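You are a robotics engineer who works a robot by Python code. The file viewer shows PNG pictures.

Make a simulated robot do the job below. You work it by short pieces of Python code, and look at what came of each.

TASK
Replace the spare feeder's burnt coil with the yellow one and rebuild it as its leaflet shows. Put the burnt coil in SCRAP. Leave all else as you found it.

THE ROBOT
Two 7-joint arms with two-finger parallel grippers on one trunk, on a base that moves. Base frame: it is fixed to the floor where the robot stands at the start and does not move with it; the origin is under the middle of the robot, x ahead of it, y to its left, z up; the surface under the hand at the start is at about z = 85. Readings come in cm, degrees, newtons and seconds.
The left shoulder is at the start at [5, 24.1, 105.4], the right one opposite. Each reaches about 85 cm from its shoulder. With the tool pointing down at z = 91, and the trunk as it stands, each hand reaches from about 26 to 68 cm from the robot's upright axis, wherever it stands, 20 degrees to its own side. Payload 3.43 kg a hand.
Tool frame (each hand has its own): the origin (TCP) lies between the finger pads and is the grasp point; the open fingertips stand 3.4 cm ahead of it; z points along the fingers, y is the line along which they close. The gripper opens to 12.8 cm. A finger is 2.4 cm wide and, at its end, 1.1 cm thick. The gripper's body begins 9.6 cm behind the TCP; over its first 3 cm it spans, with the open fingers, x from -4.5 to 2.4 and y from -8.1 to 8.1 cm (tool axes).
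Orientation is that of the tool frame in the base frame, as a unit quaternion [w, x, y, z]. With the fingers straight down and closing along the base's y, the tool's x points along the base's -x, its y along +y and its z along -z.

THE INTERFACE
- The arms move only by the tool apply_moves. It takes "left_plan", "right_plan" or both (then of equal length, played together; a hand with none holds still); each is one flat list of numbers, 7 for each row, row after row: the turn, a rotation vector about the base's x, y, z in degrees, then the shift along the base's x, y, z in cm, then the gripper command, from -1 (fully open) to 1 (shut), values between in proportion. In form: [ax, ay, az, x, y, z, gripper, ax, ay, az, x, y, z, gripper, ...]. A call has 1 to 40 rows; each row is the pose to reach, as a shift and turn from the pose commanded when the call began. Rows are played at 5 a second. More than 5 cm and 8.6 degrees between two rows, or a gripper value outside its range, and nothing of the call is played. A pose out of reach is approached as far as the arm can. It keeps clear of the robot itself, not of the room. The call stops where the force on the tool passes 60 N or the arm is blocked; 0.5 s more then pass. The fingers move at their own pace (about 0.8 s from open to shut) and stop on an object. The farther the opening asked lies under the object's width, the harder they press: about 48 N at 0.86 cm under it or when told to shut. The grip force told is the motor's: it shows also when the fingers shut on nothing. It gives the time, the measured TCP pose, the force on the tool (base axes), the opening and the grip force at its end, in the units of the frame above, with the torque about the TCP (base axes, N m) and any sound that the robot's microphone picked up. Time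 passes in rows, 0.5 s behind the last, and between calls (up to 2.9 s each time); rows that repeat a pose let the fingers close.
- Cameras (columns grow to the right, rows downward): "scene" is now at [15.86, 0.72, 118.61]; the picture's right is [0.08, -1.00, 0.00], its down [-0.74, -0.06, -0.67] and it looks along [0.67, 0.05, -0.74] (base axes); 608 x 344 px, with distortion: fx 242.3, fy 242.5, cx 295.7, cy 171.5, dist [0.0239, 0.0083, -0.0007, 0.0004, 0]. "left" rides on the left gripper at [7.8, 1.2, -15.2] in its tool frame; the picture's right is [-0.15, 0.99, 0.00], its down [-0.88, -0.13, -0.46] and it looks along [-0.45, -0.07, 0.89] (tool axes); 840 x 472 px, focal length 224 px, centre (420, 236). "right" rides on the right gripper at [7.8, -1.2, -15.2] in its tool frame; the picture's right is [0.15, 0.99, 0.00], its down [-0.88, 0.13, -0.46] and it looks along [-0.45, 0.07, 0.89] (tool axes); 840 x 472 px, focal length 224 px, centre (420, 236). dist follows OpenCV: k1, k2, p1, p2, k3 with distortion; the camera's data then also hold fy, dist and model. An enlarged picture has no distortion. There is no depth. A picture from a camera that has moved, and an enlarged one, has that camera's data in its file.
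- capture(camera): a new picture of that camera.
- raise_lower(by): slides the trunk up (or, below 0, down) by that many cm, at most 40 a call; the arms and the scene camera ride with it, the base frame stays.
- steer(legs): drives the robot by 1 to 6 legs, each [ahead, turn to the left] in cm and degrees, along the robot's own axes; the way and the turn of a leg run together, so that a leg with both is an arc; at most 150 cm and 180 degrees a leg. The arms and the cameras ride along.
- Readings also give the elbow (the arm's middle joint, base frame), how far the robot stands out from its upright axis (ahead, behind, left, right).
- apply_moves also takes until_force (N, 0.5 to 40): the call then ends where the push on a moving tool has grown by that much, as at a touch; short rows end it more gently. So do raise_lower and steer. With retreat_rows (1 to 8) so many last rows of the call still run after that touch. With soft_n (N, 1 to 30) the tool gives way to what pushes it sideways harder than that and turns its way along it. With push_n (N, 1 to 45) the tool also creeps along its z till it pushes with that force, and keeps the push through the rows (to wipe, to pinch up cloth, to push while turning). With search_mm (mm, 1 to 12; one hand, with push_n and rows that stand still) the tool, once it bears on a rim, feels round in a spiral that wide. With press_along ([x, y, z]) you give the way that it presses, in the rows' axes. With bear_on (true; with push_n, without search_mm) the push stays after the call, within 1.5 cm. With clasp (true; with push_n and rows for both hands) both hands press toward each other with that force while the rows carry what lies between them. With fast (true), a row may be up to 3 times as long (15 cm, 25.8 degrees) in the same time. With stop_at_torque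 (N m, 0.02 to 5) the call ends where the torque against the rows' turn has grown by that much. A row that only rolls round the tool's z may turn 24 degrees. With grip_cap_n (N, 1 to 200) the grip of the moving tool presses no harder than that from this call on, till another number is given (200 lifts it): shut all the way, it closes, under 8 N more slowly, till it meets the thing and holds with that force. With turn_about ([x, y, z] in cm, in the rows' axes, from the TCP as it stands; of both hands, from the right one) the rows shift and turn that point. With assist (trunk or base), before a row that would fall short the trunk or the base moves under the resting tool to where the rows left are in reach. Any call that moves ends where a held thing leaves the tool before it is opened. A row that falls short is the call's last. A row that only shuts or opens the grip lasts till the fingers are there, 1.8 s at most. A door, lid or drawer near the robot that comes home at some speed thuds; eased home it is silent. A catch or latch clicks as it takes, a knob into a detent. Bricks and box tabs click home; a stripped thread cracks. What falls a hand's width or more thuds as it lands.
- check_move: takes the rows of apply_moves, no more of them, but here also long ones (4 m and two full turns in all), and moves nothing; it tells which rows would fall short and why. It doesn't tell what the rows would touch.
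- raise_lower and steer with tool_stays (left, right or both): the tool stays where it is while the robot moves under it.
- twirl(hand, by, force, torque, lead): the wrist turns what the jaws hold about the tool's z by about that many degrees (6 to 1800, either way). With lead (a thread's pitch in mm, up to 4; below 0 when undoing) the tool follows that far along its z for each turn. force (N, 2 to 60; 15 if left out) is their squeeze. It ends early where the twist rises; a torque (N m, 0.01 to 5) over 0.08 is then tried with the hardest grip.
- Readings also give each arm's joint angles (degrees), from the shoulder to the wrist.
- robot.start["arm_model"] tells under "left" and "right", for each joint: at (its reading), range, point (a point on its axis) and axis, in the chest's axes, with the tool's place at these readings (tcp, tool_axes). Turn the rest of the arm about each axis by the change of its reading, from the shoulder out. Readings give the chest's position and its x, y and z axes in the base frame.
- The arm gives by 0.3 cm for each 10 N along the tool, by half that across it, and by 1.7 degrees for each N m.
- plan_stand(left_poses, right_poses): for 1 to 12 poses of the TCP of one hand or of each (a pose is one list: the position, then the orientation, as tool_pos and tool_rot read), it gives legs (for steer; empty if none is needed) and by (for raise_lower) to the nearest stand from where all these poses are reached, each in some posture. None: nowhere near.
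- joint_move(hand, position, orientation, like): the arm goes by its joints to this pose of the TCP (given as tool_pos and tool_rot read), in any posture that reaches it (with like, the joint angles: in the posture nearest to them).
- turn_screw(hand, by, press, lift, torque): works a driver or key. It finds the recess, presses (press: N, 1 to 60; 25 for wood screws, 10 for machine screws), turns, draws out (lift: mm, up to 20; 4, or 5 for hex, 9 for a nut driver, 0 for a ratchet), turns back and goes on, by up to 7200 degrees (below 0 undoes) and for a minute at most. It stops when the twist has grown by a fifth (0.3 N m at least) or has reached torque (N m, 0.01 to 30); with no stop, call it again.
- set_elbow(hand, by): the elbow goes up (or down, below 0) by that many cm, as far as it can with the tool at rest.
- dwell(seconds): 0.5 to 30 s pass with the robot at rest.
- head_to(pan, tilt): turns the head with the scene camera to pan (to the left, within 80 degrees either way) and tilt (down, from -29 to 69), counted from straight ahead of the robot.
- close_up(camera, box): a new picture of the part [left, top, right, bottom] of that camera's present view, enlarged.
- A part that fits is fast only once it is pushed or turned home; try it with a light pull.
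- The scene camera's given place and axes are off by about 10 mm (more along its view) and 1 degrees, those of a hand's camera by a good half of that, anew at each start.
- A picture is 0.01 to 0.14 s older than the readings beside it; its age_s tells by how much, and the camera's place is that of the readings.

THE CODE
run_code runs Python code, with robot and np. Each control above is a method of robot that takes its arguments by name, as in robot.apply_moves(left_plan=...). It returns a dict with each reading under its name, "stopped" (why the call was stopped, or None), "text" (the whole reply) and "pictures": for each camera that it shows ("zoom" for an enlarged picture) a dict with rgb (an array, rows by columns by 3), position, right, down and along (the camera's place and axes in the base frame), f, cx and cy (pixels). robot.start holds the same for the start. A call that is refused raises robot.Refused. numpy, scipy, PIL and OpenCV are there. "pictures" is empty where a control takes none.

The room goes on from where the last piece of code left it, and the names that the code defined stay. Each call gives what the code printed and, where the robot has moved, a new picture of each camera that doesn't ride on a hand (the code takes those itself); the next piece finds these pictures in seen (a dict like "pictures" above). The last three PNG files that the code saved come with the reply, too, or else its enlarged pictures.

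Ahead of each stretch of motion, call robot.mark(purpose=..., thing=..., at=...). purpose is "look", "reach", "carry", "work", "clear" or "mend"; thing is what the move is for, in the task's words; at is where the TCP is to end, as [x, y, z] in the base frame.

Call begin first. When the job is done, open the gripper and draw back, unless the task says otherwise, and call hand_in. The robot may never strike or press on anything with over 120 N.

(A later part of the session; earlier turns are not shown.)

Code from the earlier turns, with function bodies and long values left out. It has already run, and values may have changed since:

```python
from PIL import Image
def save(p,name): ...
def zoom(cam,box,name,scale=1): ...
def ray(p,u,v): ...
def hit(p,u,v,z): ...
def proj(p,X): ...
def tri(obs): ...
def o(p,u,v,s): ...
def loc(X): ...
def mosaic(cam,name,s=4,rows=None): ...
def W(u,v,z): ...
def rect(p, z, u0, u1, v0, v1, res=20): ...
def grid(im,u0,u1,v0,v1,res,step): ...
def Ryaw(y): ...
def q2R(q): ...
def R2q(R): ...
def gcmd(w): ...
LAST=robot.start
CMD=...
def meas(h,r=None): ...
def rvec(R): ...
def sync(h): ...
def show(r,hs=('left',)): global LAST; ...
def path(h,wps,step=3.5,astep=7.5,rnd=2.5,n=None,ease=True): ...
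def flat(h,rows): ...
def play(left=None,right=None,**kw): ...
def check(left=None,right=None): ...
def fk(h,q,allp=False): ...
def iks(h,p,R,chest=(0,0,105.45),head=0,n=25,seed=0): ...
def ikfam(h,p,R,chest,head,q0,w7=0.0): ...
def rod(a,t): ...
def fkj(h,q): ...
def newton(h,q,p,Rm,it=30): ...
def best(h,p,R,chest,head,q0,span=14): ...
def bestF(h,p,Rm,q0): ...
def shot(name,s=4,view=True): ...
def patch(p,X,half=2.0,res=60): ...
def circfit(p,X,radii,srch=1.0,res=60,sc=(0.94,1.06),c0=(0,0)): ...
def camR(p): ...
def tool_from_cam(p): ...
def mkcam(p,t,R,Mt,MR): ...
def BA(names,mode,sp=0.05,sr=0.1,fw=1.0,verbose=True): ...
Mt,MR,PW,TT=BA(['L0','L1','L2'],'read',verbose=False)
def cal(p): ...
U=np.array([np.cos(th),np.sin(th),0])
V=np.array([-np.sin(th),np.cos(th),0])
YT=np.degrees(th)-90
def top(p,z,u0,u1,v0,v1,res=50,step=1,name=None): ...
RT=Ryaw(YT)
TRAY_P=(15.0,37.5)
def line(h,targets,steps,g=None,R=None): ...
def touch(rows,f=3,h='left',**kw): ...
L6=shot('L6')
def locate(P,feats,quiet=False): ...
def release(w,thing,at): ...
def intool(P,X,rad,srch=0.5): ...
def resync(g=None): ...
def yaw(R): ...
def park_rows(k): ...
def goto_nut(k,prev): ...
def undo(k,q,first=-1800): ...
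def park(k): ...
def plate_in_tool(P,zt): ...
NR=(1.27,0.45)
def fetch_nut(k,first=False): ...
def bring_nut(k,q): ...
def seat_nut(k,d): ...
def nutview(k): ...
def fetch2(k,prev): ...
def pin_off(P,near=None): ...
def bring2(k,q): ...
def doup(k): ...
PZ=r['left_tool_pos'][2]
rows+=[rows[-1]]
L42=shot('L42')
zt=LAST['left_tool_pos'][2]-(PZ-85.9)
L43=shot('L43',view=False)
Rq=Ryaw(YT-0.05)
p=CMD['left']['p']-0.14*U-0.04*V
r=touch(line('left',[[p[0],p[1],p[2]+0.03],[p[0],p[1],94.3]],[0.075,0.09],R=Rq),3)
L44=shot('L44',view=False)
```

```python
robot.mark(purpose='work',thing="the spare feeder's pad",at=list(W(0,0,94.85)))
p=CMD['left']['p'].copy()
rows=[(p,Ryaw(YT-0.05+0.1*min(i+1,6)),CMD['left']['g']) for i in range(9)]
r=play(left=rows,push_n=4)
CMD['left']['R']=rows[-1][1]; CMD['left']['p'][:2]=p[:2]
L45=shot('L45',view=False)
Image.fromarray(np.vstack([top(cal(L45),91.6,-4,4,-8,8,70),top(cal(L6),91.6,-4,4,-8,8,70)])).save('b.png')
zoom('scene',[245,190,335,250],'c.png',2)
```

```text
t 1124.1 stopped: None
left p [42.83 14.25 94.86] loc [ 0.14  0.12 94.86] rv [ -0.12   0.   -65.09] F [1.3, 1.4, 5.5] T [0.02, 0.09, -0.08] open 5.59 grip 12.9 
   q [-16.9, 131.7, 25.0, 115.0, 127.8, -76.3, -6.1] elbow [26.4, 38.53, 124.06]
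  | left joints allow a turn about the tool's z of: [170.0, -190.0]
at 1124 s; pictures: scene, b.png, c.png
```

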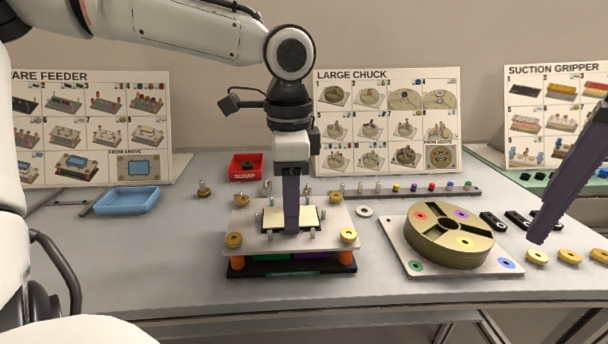

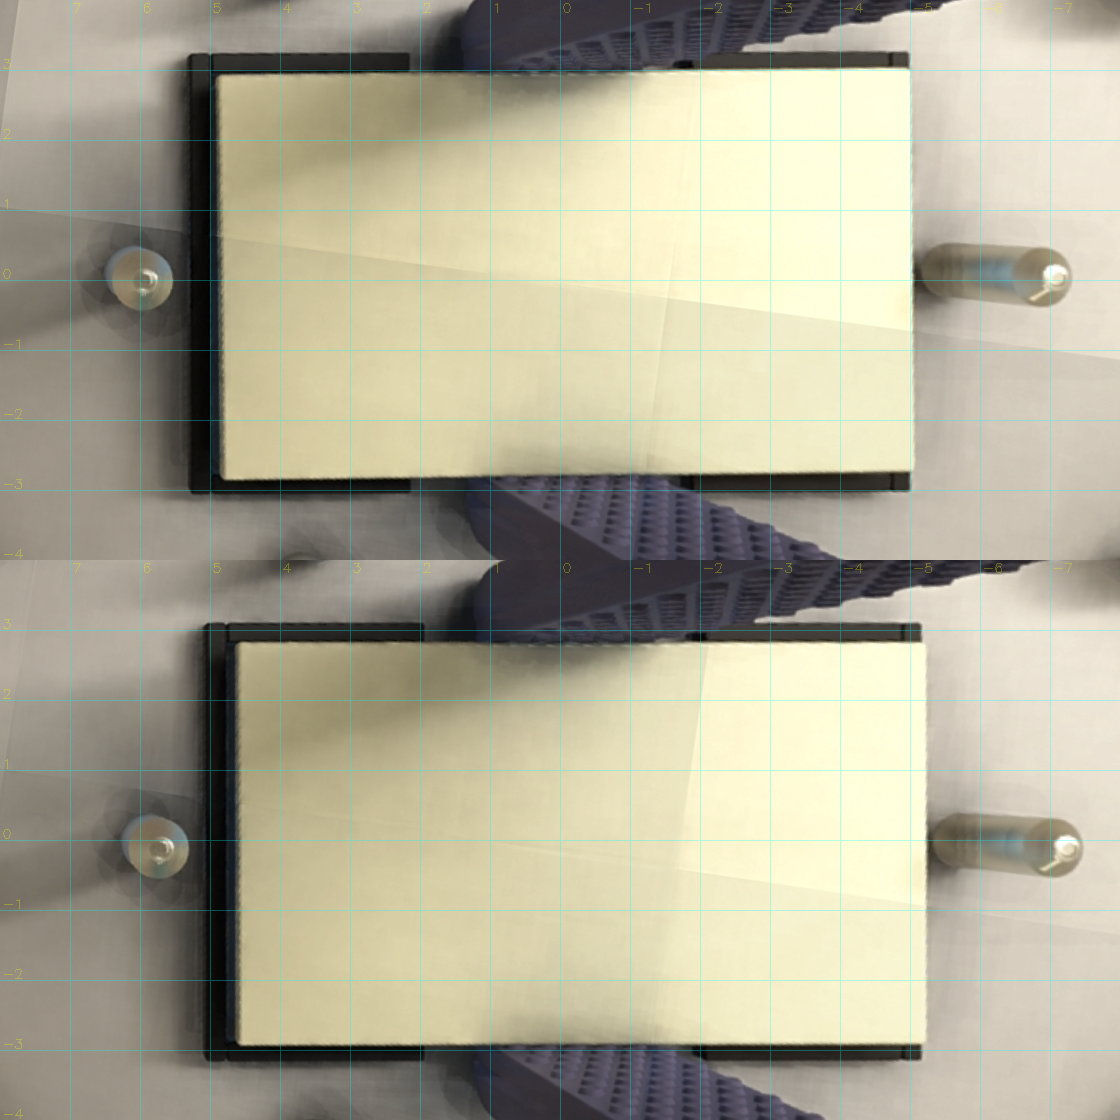

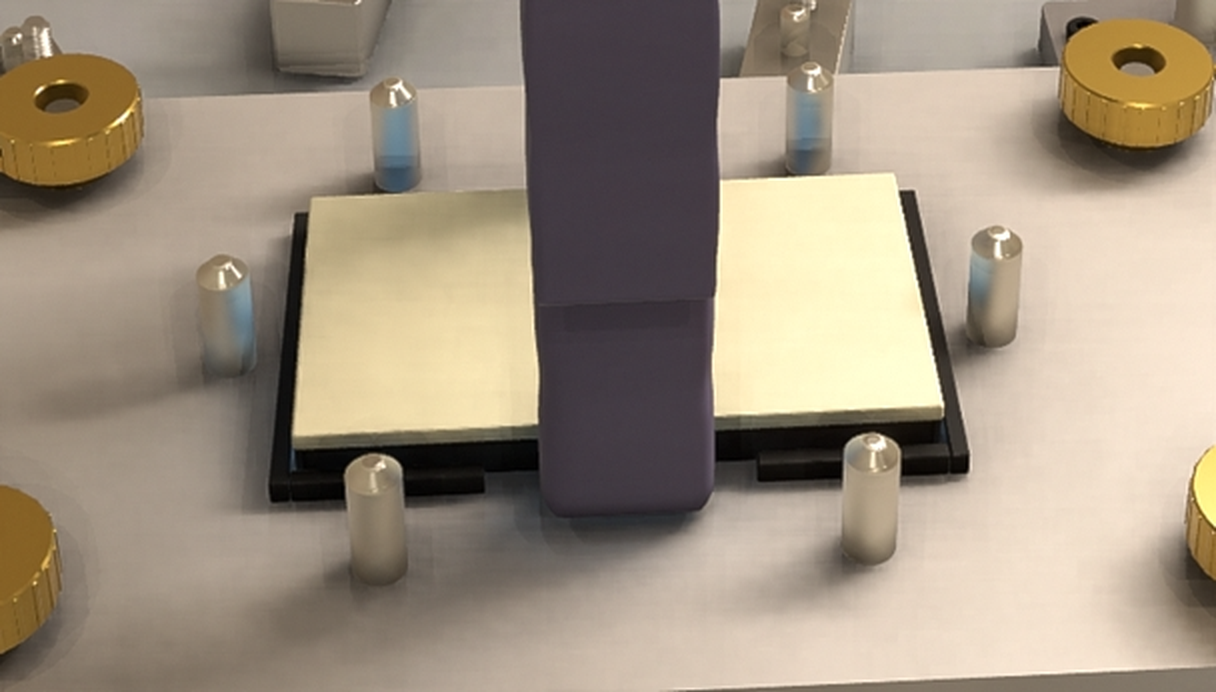

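```python
release(7.0,"the spare feeder's pad",W(0,0,99))
robot.mark(purpose='reach',thing="the spare feeder's tray",at=list(W(*TRAY_P,89.2)))
l=loc(CMD['left']['p'])
rows=path('left',[(W(l[0],l[1],99.0),None,None),(W(7,18,99.0),RT,gcmd(8.6)),(W(*TRAY_P,95),None,gcmd(9.8)),(W(*TRAY_P,89.3),None,None)],rnd=2.0); rows+=[rows[-1]]
c=check(left=rows); assert 'every row' in c['text']
r=play(left=rows)
L46=shot('L46')
top(cal(L46),87.35,9,21,30,45,65,name='b.png')
zoom('scene',[215,185,365,290],'c.png',2)
```

```text
t 1125.3 stopped: None
left p [42.82 14.25 94.86] loc [ 0.13  0.12 94.86] rv [ -0.12  -0.12 -65.09] F [0.2, -0.3, -1.1] T [0.01, 0.01, -0.02] open 6.95 grip 0.1 
   q [-16.9, 131.7, 25.0, 115.0, 127.8, -76.3, -6.0] elbow [26.44, 38.46, 124.54]
  | left joints allow a turn about the tool's z of: [170.0, -190.0]
18 rows: every row is in reach
t 1129.1 stopped: None
left p [41.07 54.41 89.13] loc [14.95 37.49 89.13] rv [ -0.12   0.   -65.92] F [0.3, 0.5, 0.5] T [-0.02, 0.02, 0.02] open 9.77 grip 0.2 
   q [52.1, 120.2, -60.0, 88.8, 108.2, -86.8, -69.7] elbow [11.6, 50.53, 113.89]
  | left joints allow a turn about the tool's z of: [100.0, -270.0]
at 1129 s; pictures: scene, a.png, b.png, c.png
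```

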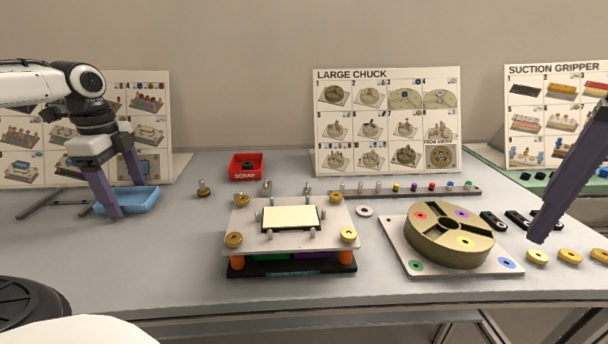

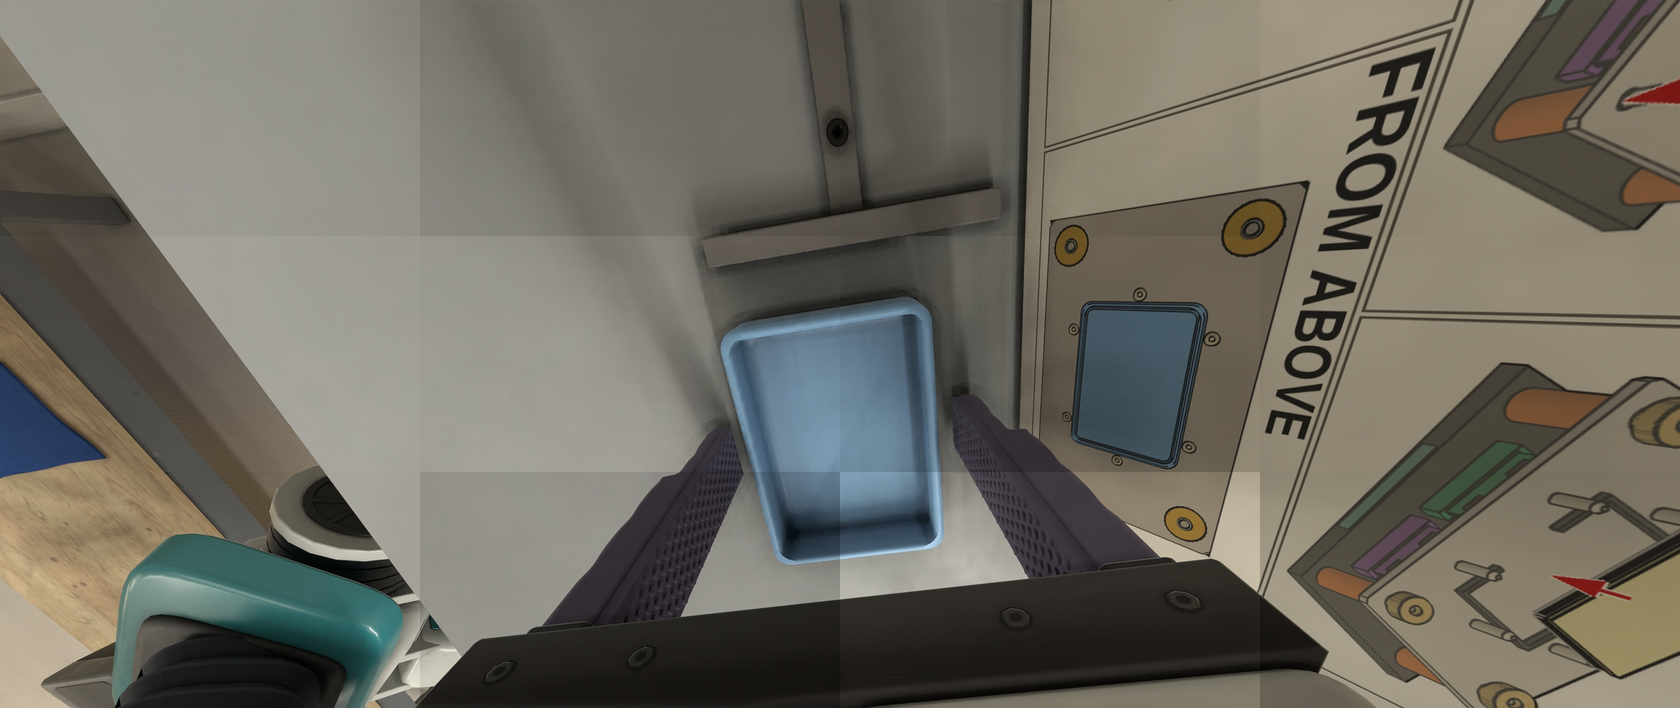

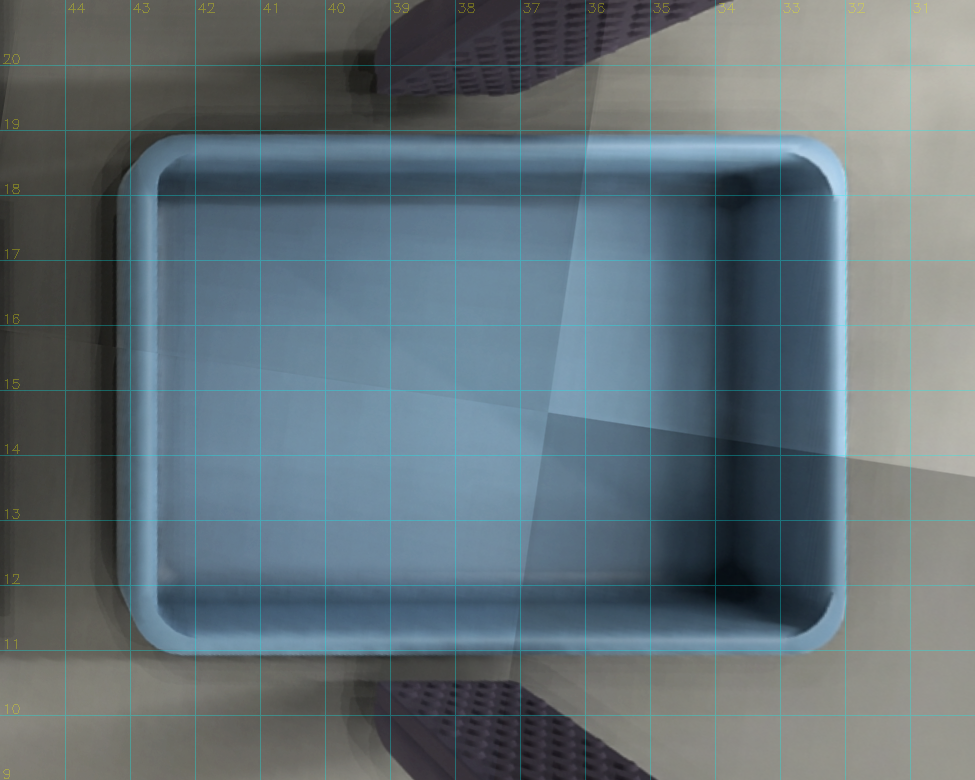

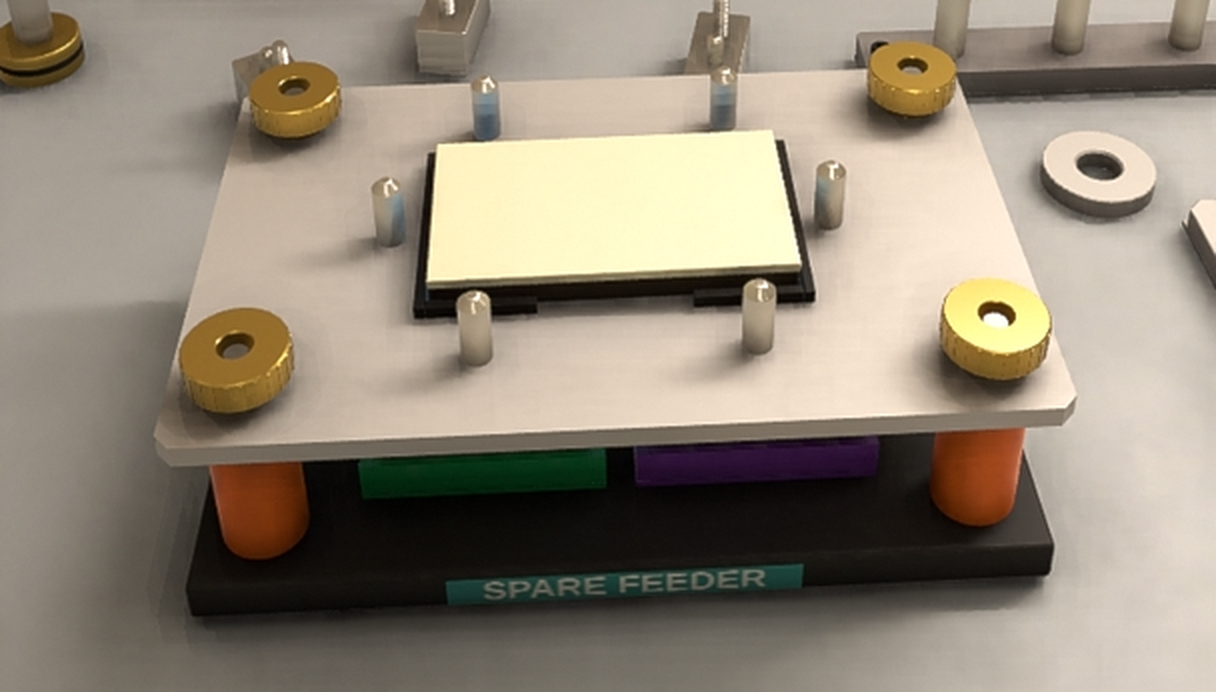

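```python
r=play(left=[(CMD['left']['p'],RT,gcmd(6.5))],grip_cap_n=15); assert 7.8<r['left_opening']<8.2
TZ=r['left_tool_pos'][2]
robot.mark(purpose='carry',thing="the spare feeder's tray",at=list(W(0,0,96.5)))
rows=path('left',[(W(*TRAY_P,95.5),None,None),(W(8,20,100.6),None,None),(W(0,0,100.8),None,None),(W(0,0,98.0),None,None)],rnd=2.0,step=3.3); rows+=[rows[-1]]
r=play(left=rows)
L47=shot('L47')
zt=LAST['left_tool_pos'][2]-(TZ-87.35); print(zt,loc(cal(L47)['position']))
top(cal(L47),zt,-5,5,-8,8,70,name='b.png')
zoom('scene',[235,175,345,250],'c.png',2)
for k in('FL','BL','FR','BR'):
    g=circfit(cal(L47),PW[k],NR,srch=0.5); print(k,loc(g['X']),g['r'])
```

```text
t 1130.9 stopped: None
left p [41.06 54.42 89.14] loc [14.95 37.5  89.14] rv [ -0.12   0.   -65.92] F [-1.1, -0.2, 0.2] T [0.01, 0.01, 0.0] open 7.94 grip 13.3 
   q [52.1, 120.2, -60.0, 88.8, 108.2, -86.8, -69.7] elbow [11.6, 50.53, 113.89]
  | left joints allow a turn about the tool's z of: [100.0, -270.0]
t 1134.7 stopped: None
left p [42.84 14.1  97.78] loc [ 0.09 -0.02 97.78] rv [  0.     0.   -65.92] F [0.3, 0.3, -1.7] T [0.0, -0.02, 0.04] open 7.94 grip 12.4 
   q [-16.0, 131.3, 28.8, 112.0, 129.4, -81.8, -7.0] elbow [25.93, 38.93, 124.32]
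  | left joints allow a turn about the tool's z of: [170.0, -190.0]
95.99 [  1.17   7.49 113.24]
FL [-5.14  9.25 92.56] [1.29 0.45]
BL [ 5.26  9.23 92.55] [1.3  0.45]
FR [-5.16 -9.09 92.55] [1.26 0.45]
BR [ 5.2  -9.12 92.55] [1.25 0.45]
at 1135 s; pictures: scene, a.png, b.png, c.png
```

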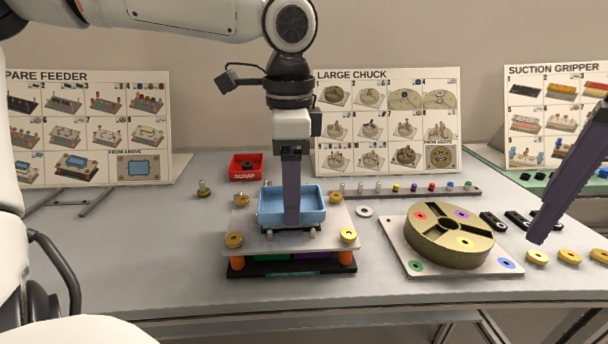

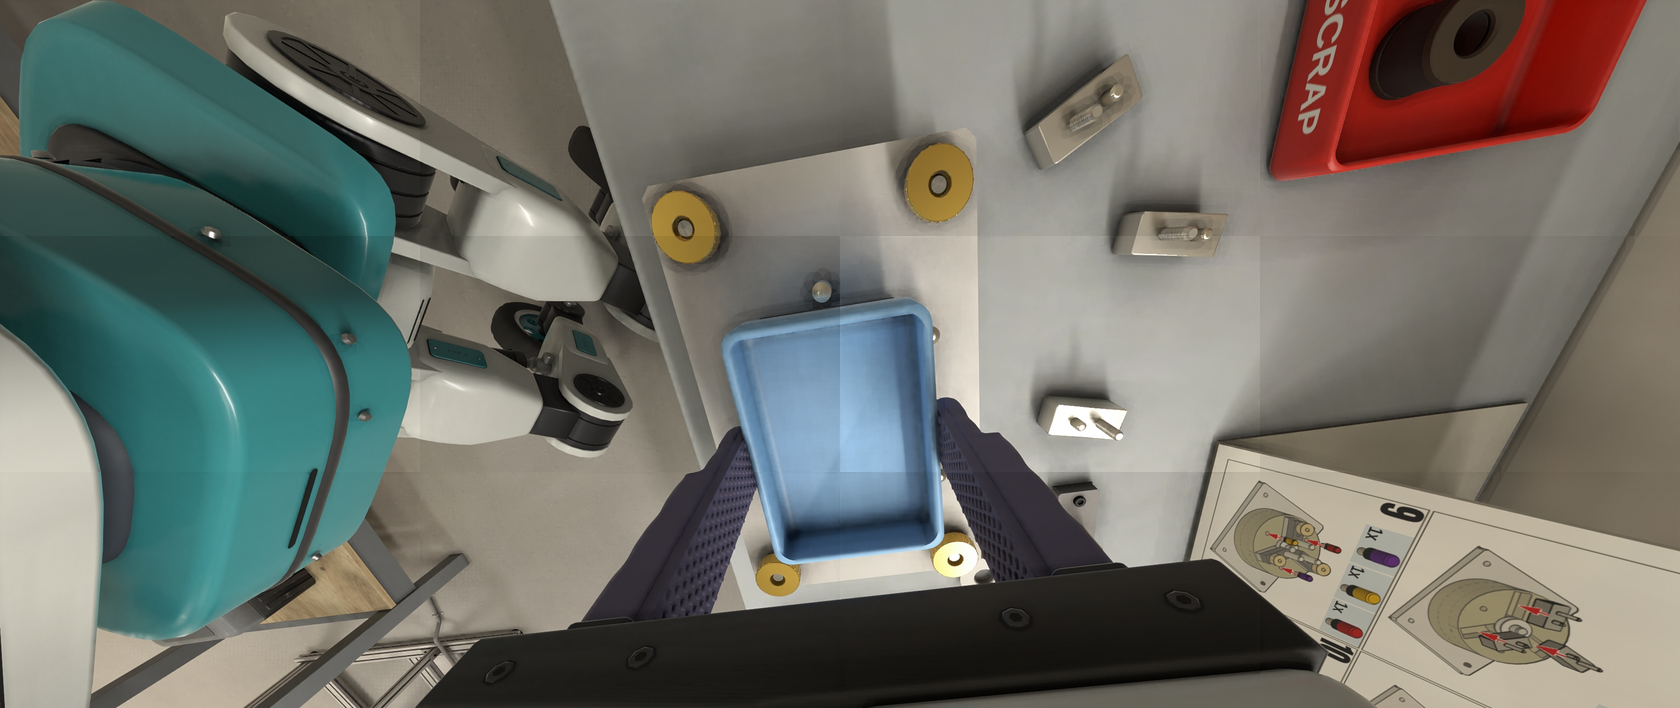

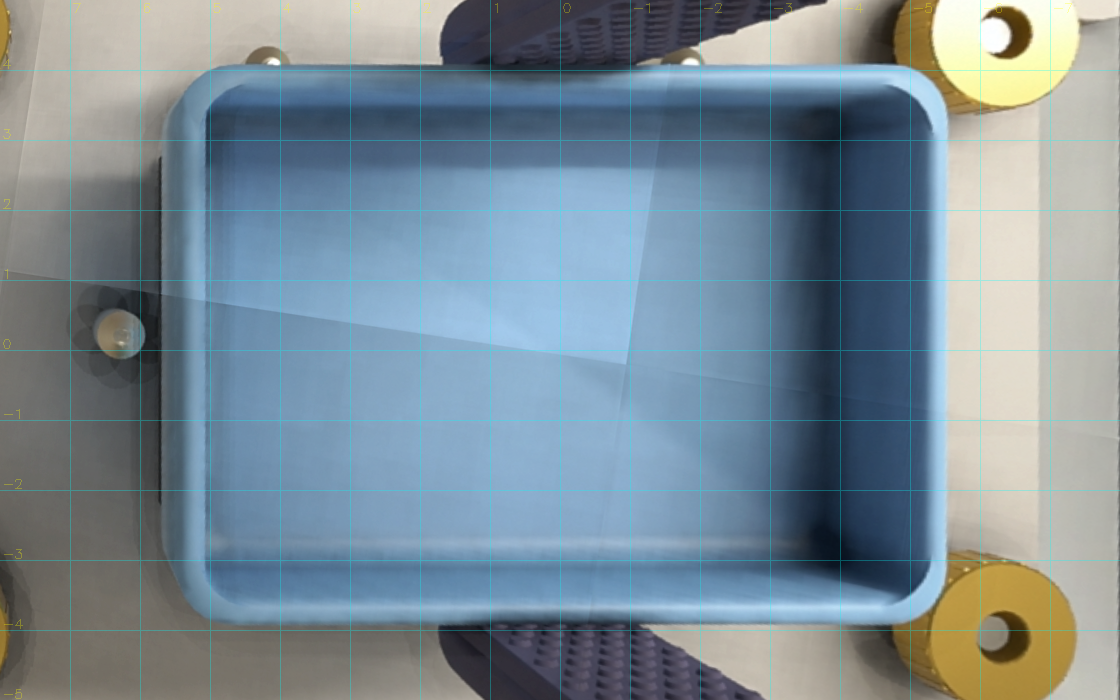

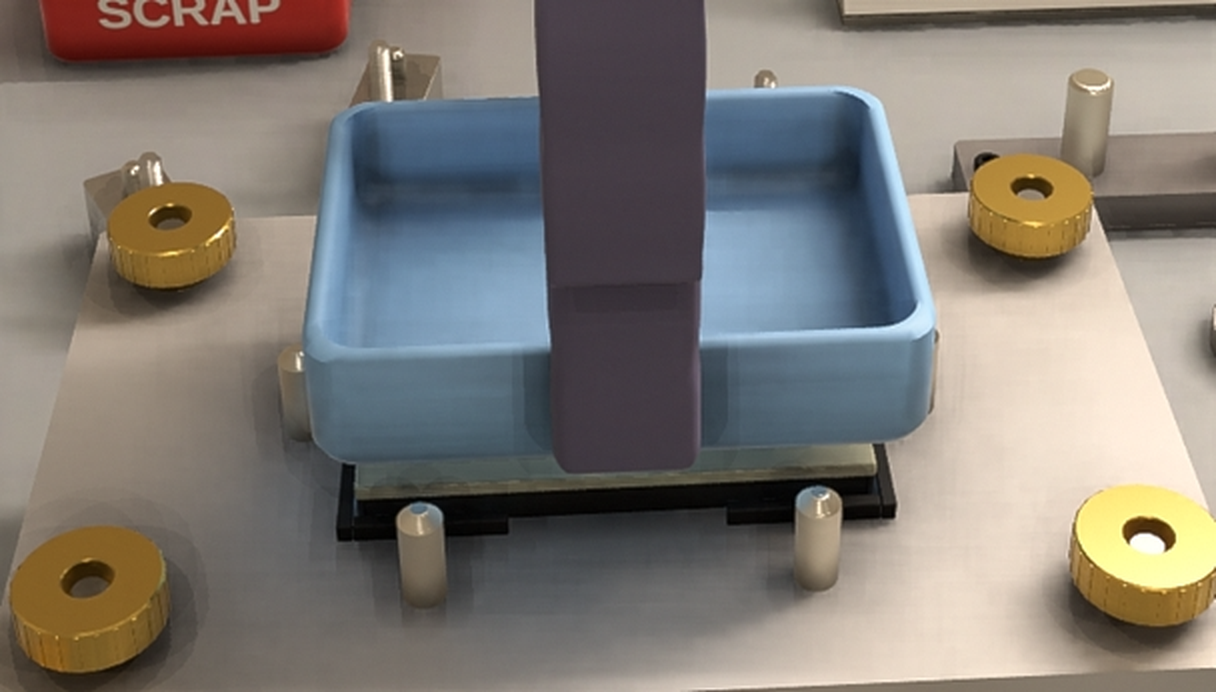

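```python
p=CMD['left']['p']-0.03*U+0.06*V
r=touch(line('left',[[p[0],p[1],97.8],[p[0],p[1],95.9]],[0.2,0.13]),4)
L48=shot('L48',view=False)
top(cal(L48),94.7,-5,5,-8,8,70,name='b.png')
zoom('scene',[235,175,345,250],'c.png',2)
```

```text
t 1138.0 stopped: stopped in row 14 (left hand): the force on the tool changed by as much as was asked; the commanded pose now lies on the row's line, as far along as the tool got
left p [42.88 14.13 96.58] loc [ 0.13 -0.01 96.58] rv [  0.     0.   -65.92] F [0.3, -0.3, 0.0] T [0.01, 0.0, 0.01] open 7.94 grip 12.4 
   q [-17.0, 130.8, 28.0, 113.4, 128.1, -80.0, -6.4] elbow [26.39, 39.49, 124.2]
  | left joints allow a turn about the tool's z of: [170.0, -190.0]
  | stopped in row 14 (left hand): the force on the tool changed by as much as was asked; the commanded pose now lies on the row's line, as far along as the tool got
at 1138 s; pictures: scene, b.png, c.png
```

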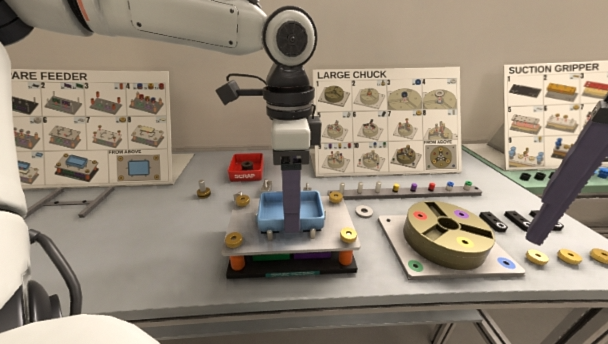

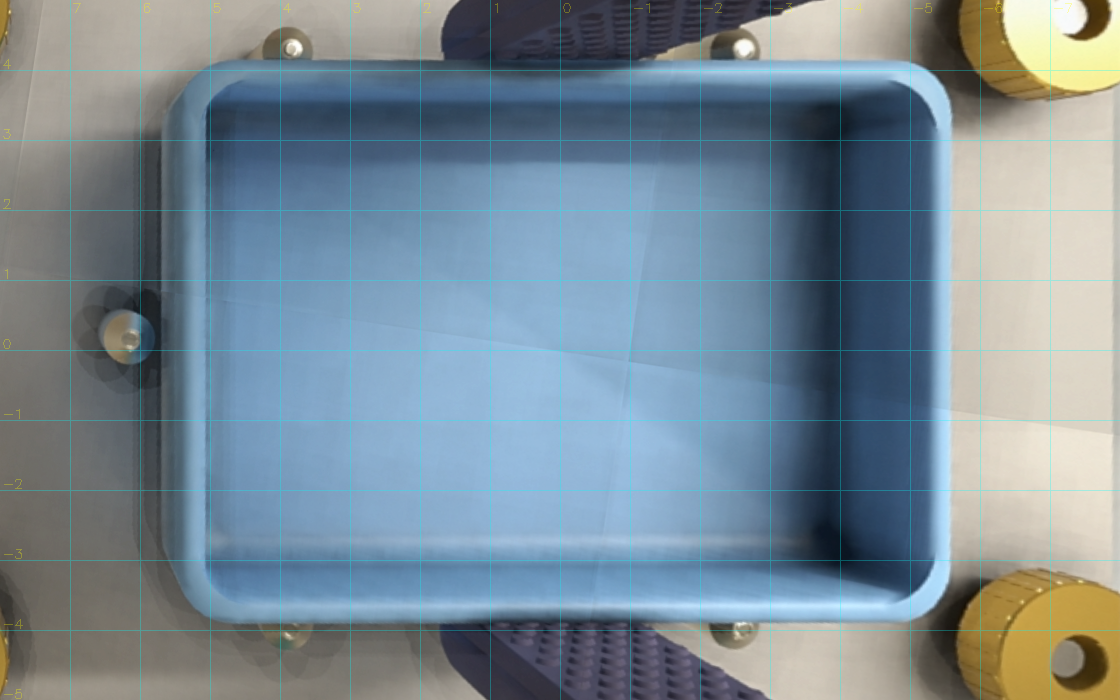

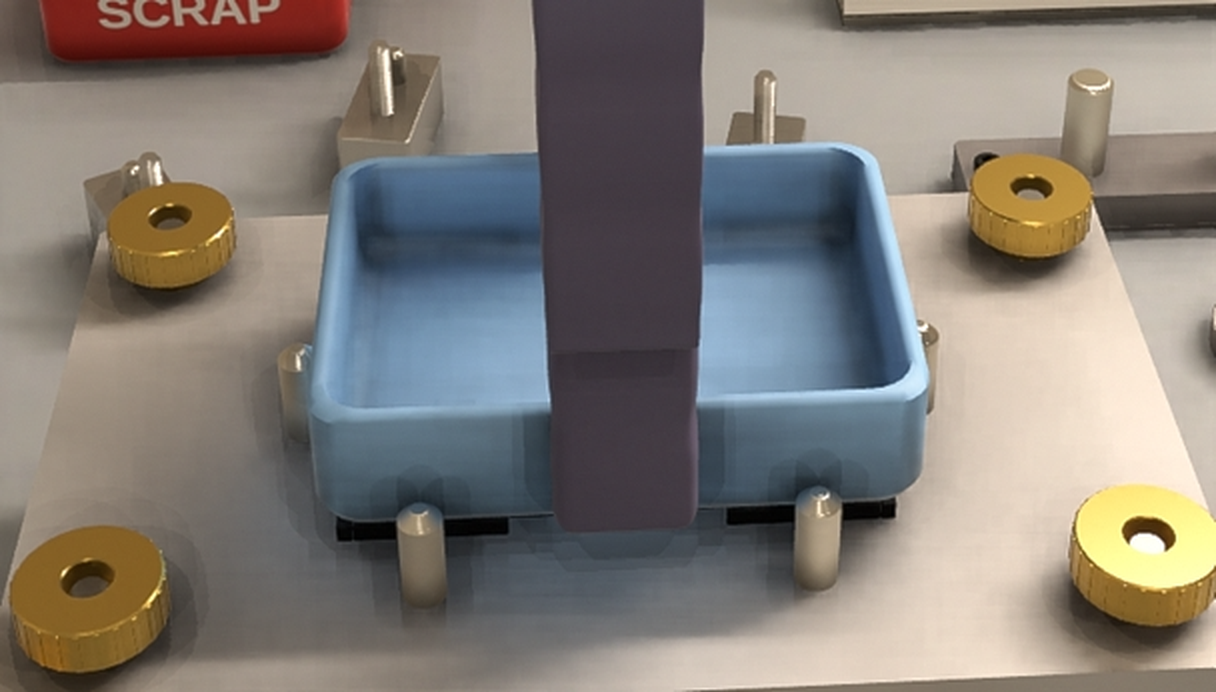

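```python
robot.mark(purpose='clear',thing="the spare feeder's tray",at=list(W(4,18,109)))
p=CMD['left']['p']
r=play(left=[(p,RT,gcmd(9.8))])
rows=path('left',[(p+[0,0,8],None,gcmd(11.5)),(W(4,18,109),None,-1)],rnd=3)
c=check(left=rows); assert 'every row' in c['text']
r=play(left=rows+[rows[-1]])
L49=shot('L49')
zoom('scene',[215,185,365,290],'b.png',2)
zoom('scene',[160,135,420,280],'c.png',2)
ob={}
for k in('FL','BL','FR','BR'):
    o_=[]
    for P in (L47,L49,L48):
        c=cal(P); g=circfit(c,PW[k],NR,srch=0.5); o_.append((c,*g['uv']))
    X,e=tri(o_); print(k,loc(X),'before',loc(PW[k]),e)
print(LAST['right_opening'],LAST['right_tool_pos'])
```

```text
t 1138.5 stopped: None
left p [42.88 14.13 96.58] loc [ 0.13 -0.01 96.58] rv [  0.12   0.12 -65.92] F [0.9, -0.1, 0.0] T [0.0, -0.02, 0.03] open 9.75 grip 0.1 
   q [-17.0, 130.8, 28.0, 113.4, 128.1, -80.0, -6.5] elbow [26.39, 39.49, 124.2]
  | left joints allow a turn about the tool's z of: [170.0, -190.0]
10 rows: every row is in reach
t 1141.1 stopped: None
left p [ 39.14  32.02 108.92] loc [  4.04  17.84 108.92] rv [ -0.12   0.   -66.01] F [-0.1, -0.9, -0.1] T [-0.02, -0.01, 0.03] open 12.55 grip 0.1 
   q [24.1, 126.1, 1.2, 101.0, 130.0, -108.3, -32.6] elbow [15.25, 46.27, 122.08]
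  | left joints allow a turn about the tool's z of: [140.0, -220.0]
FL [-5.18  9.24 92.54] before [-5.2   9.18 92.56] [0.04, 0.04, 0.01]
BL [ 5.23  9.23 92.65] before [ 5.2   9.19 92.55] [0.01, 0.08, 0.07]
FR [-5.2  -9.54 92.07] before [-5.19 -9.2  92.55] [0.12, 0.24, 0.16]
BR [ 5.18 -8.77 93.18] before [ 5.19 -9.18 92.55] [0.15, 0.17, 0.04]
12.81 [34.53, -20.86, 106.26]
at 1141 s; pictures: scene, a.png, b.png, c.png
```

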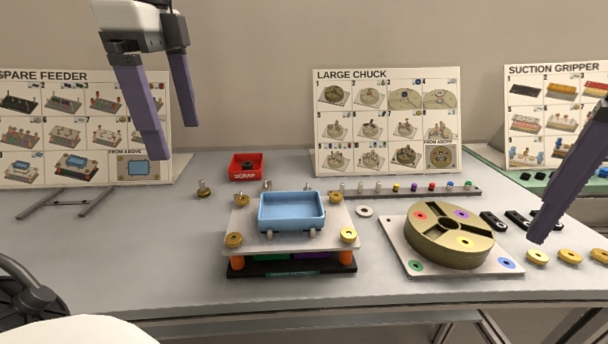

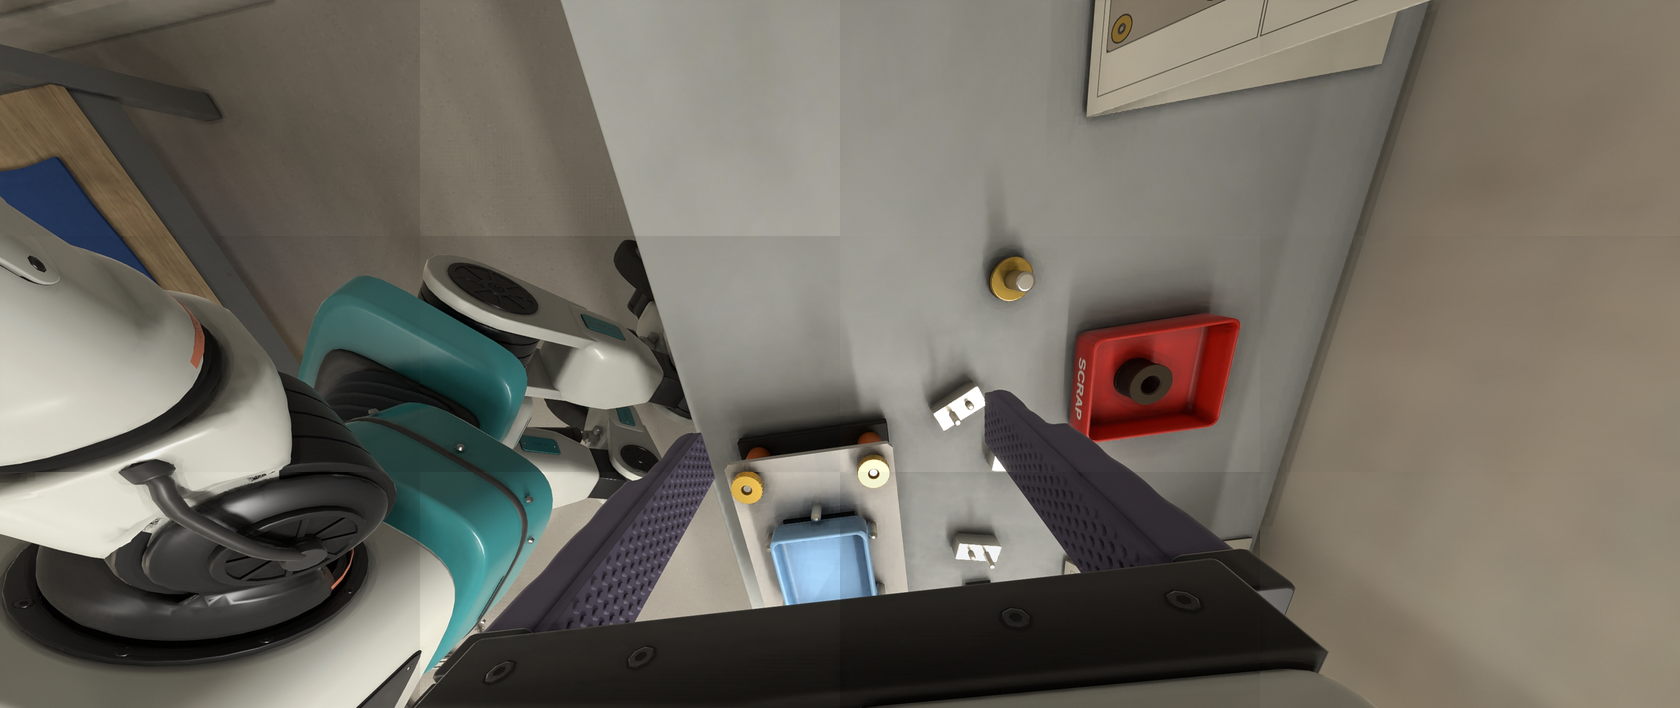

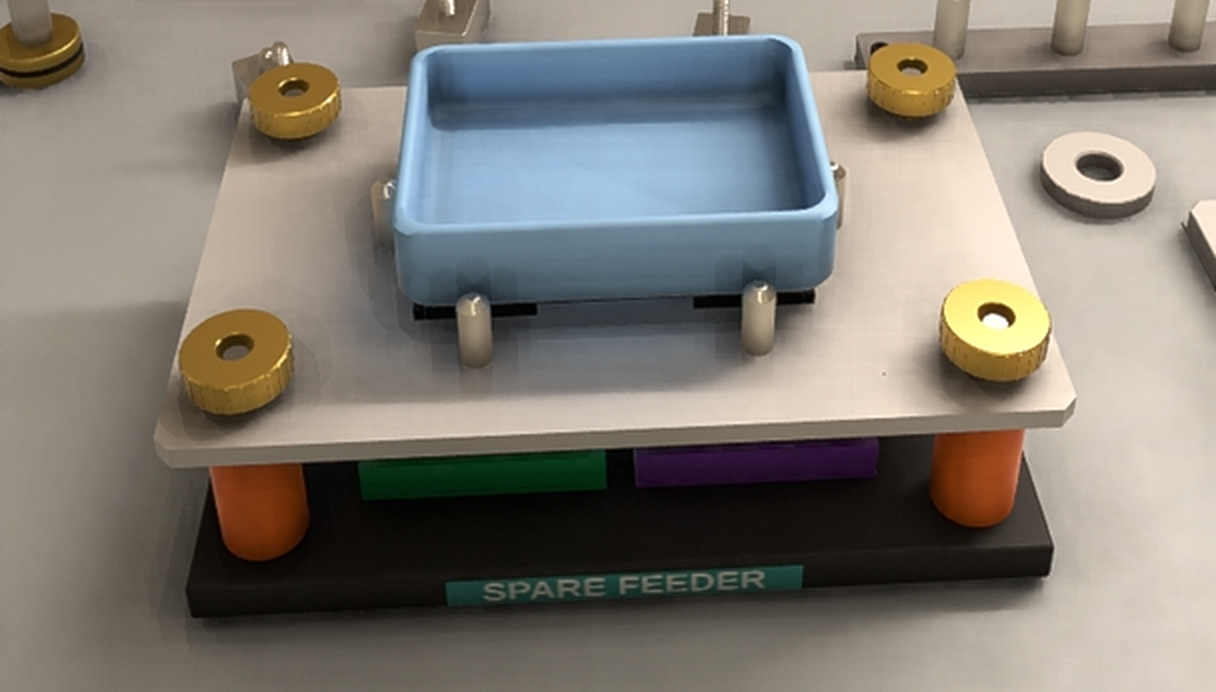

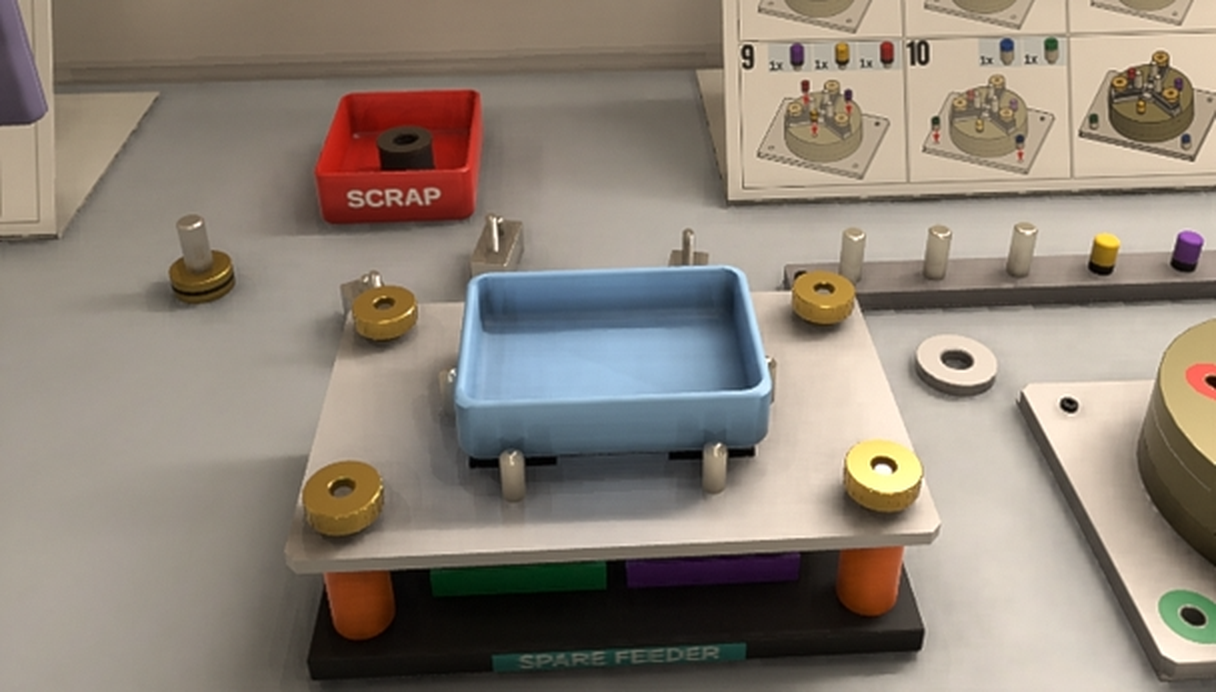

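```python
from PIL import Image
r = robot.capture(camera="scene")
p = r["pictures"]["scene"]
Image.fromarray(np.asarray(p["rgb"]).astype(np.uint8)).resize((1216,688), Image.LANCZOS).save("final_scene.png")
r2 = robot.capture(camera="left")
Image.fromarray(np.asarray(r2["pictures"]["left"]["rgb"]).astype(np.uint8)).save("final_left.png")
print(r["text"][:1500])
```

```text
taken
at 1141 s; pictures: final_scene.png, final_left.png
```

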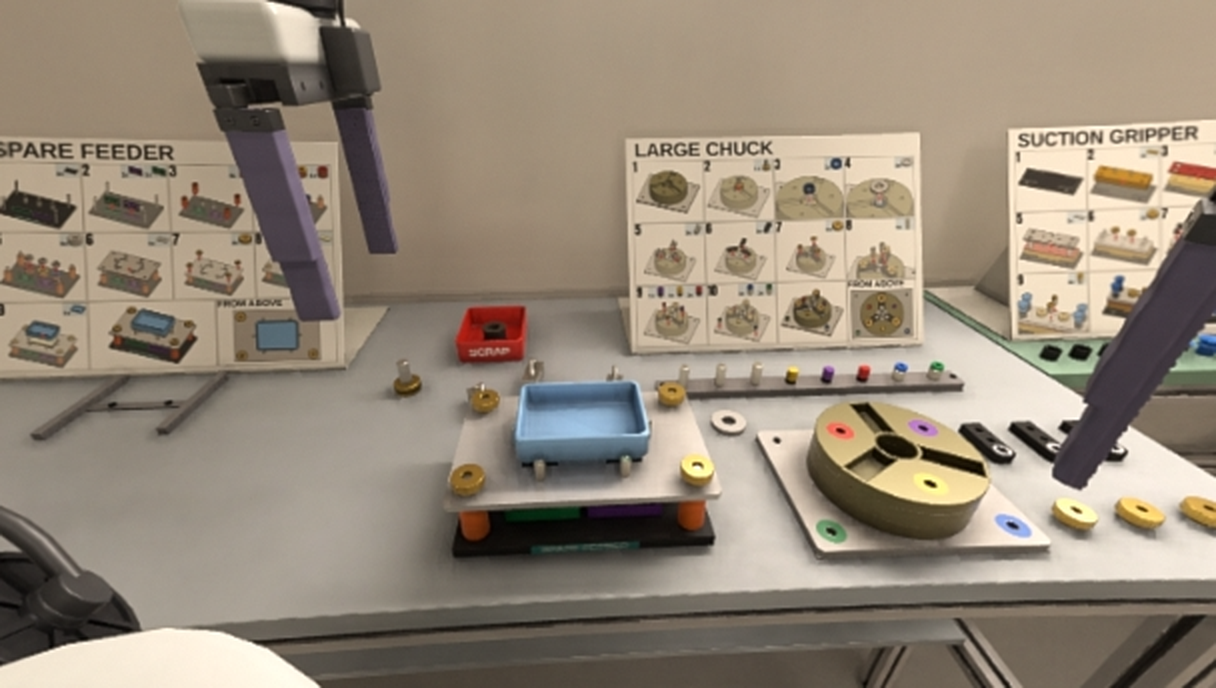

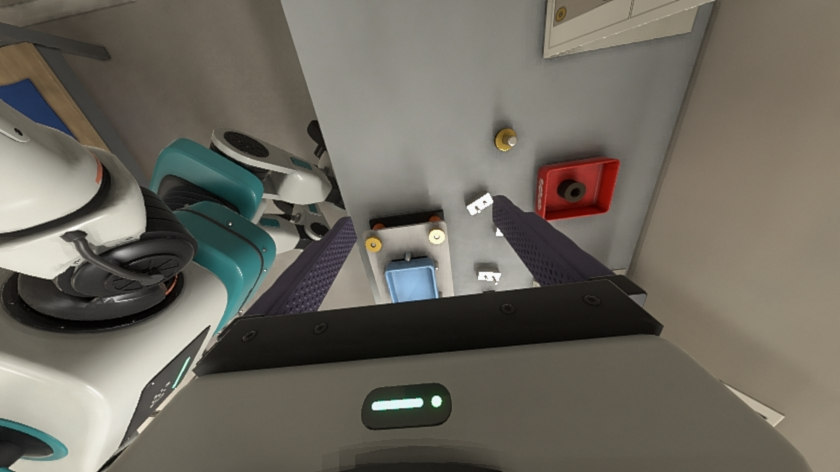

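Request:
hand_in()

```text
Handed in.
```

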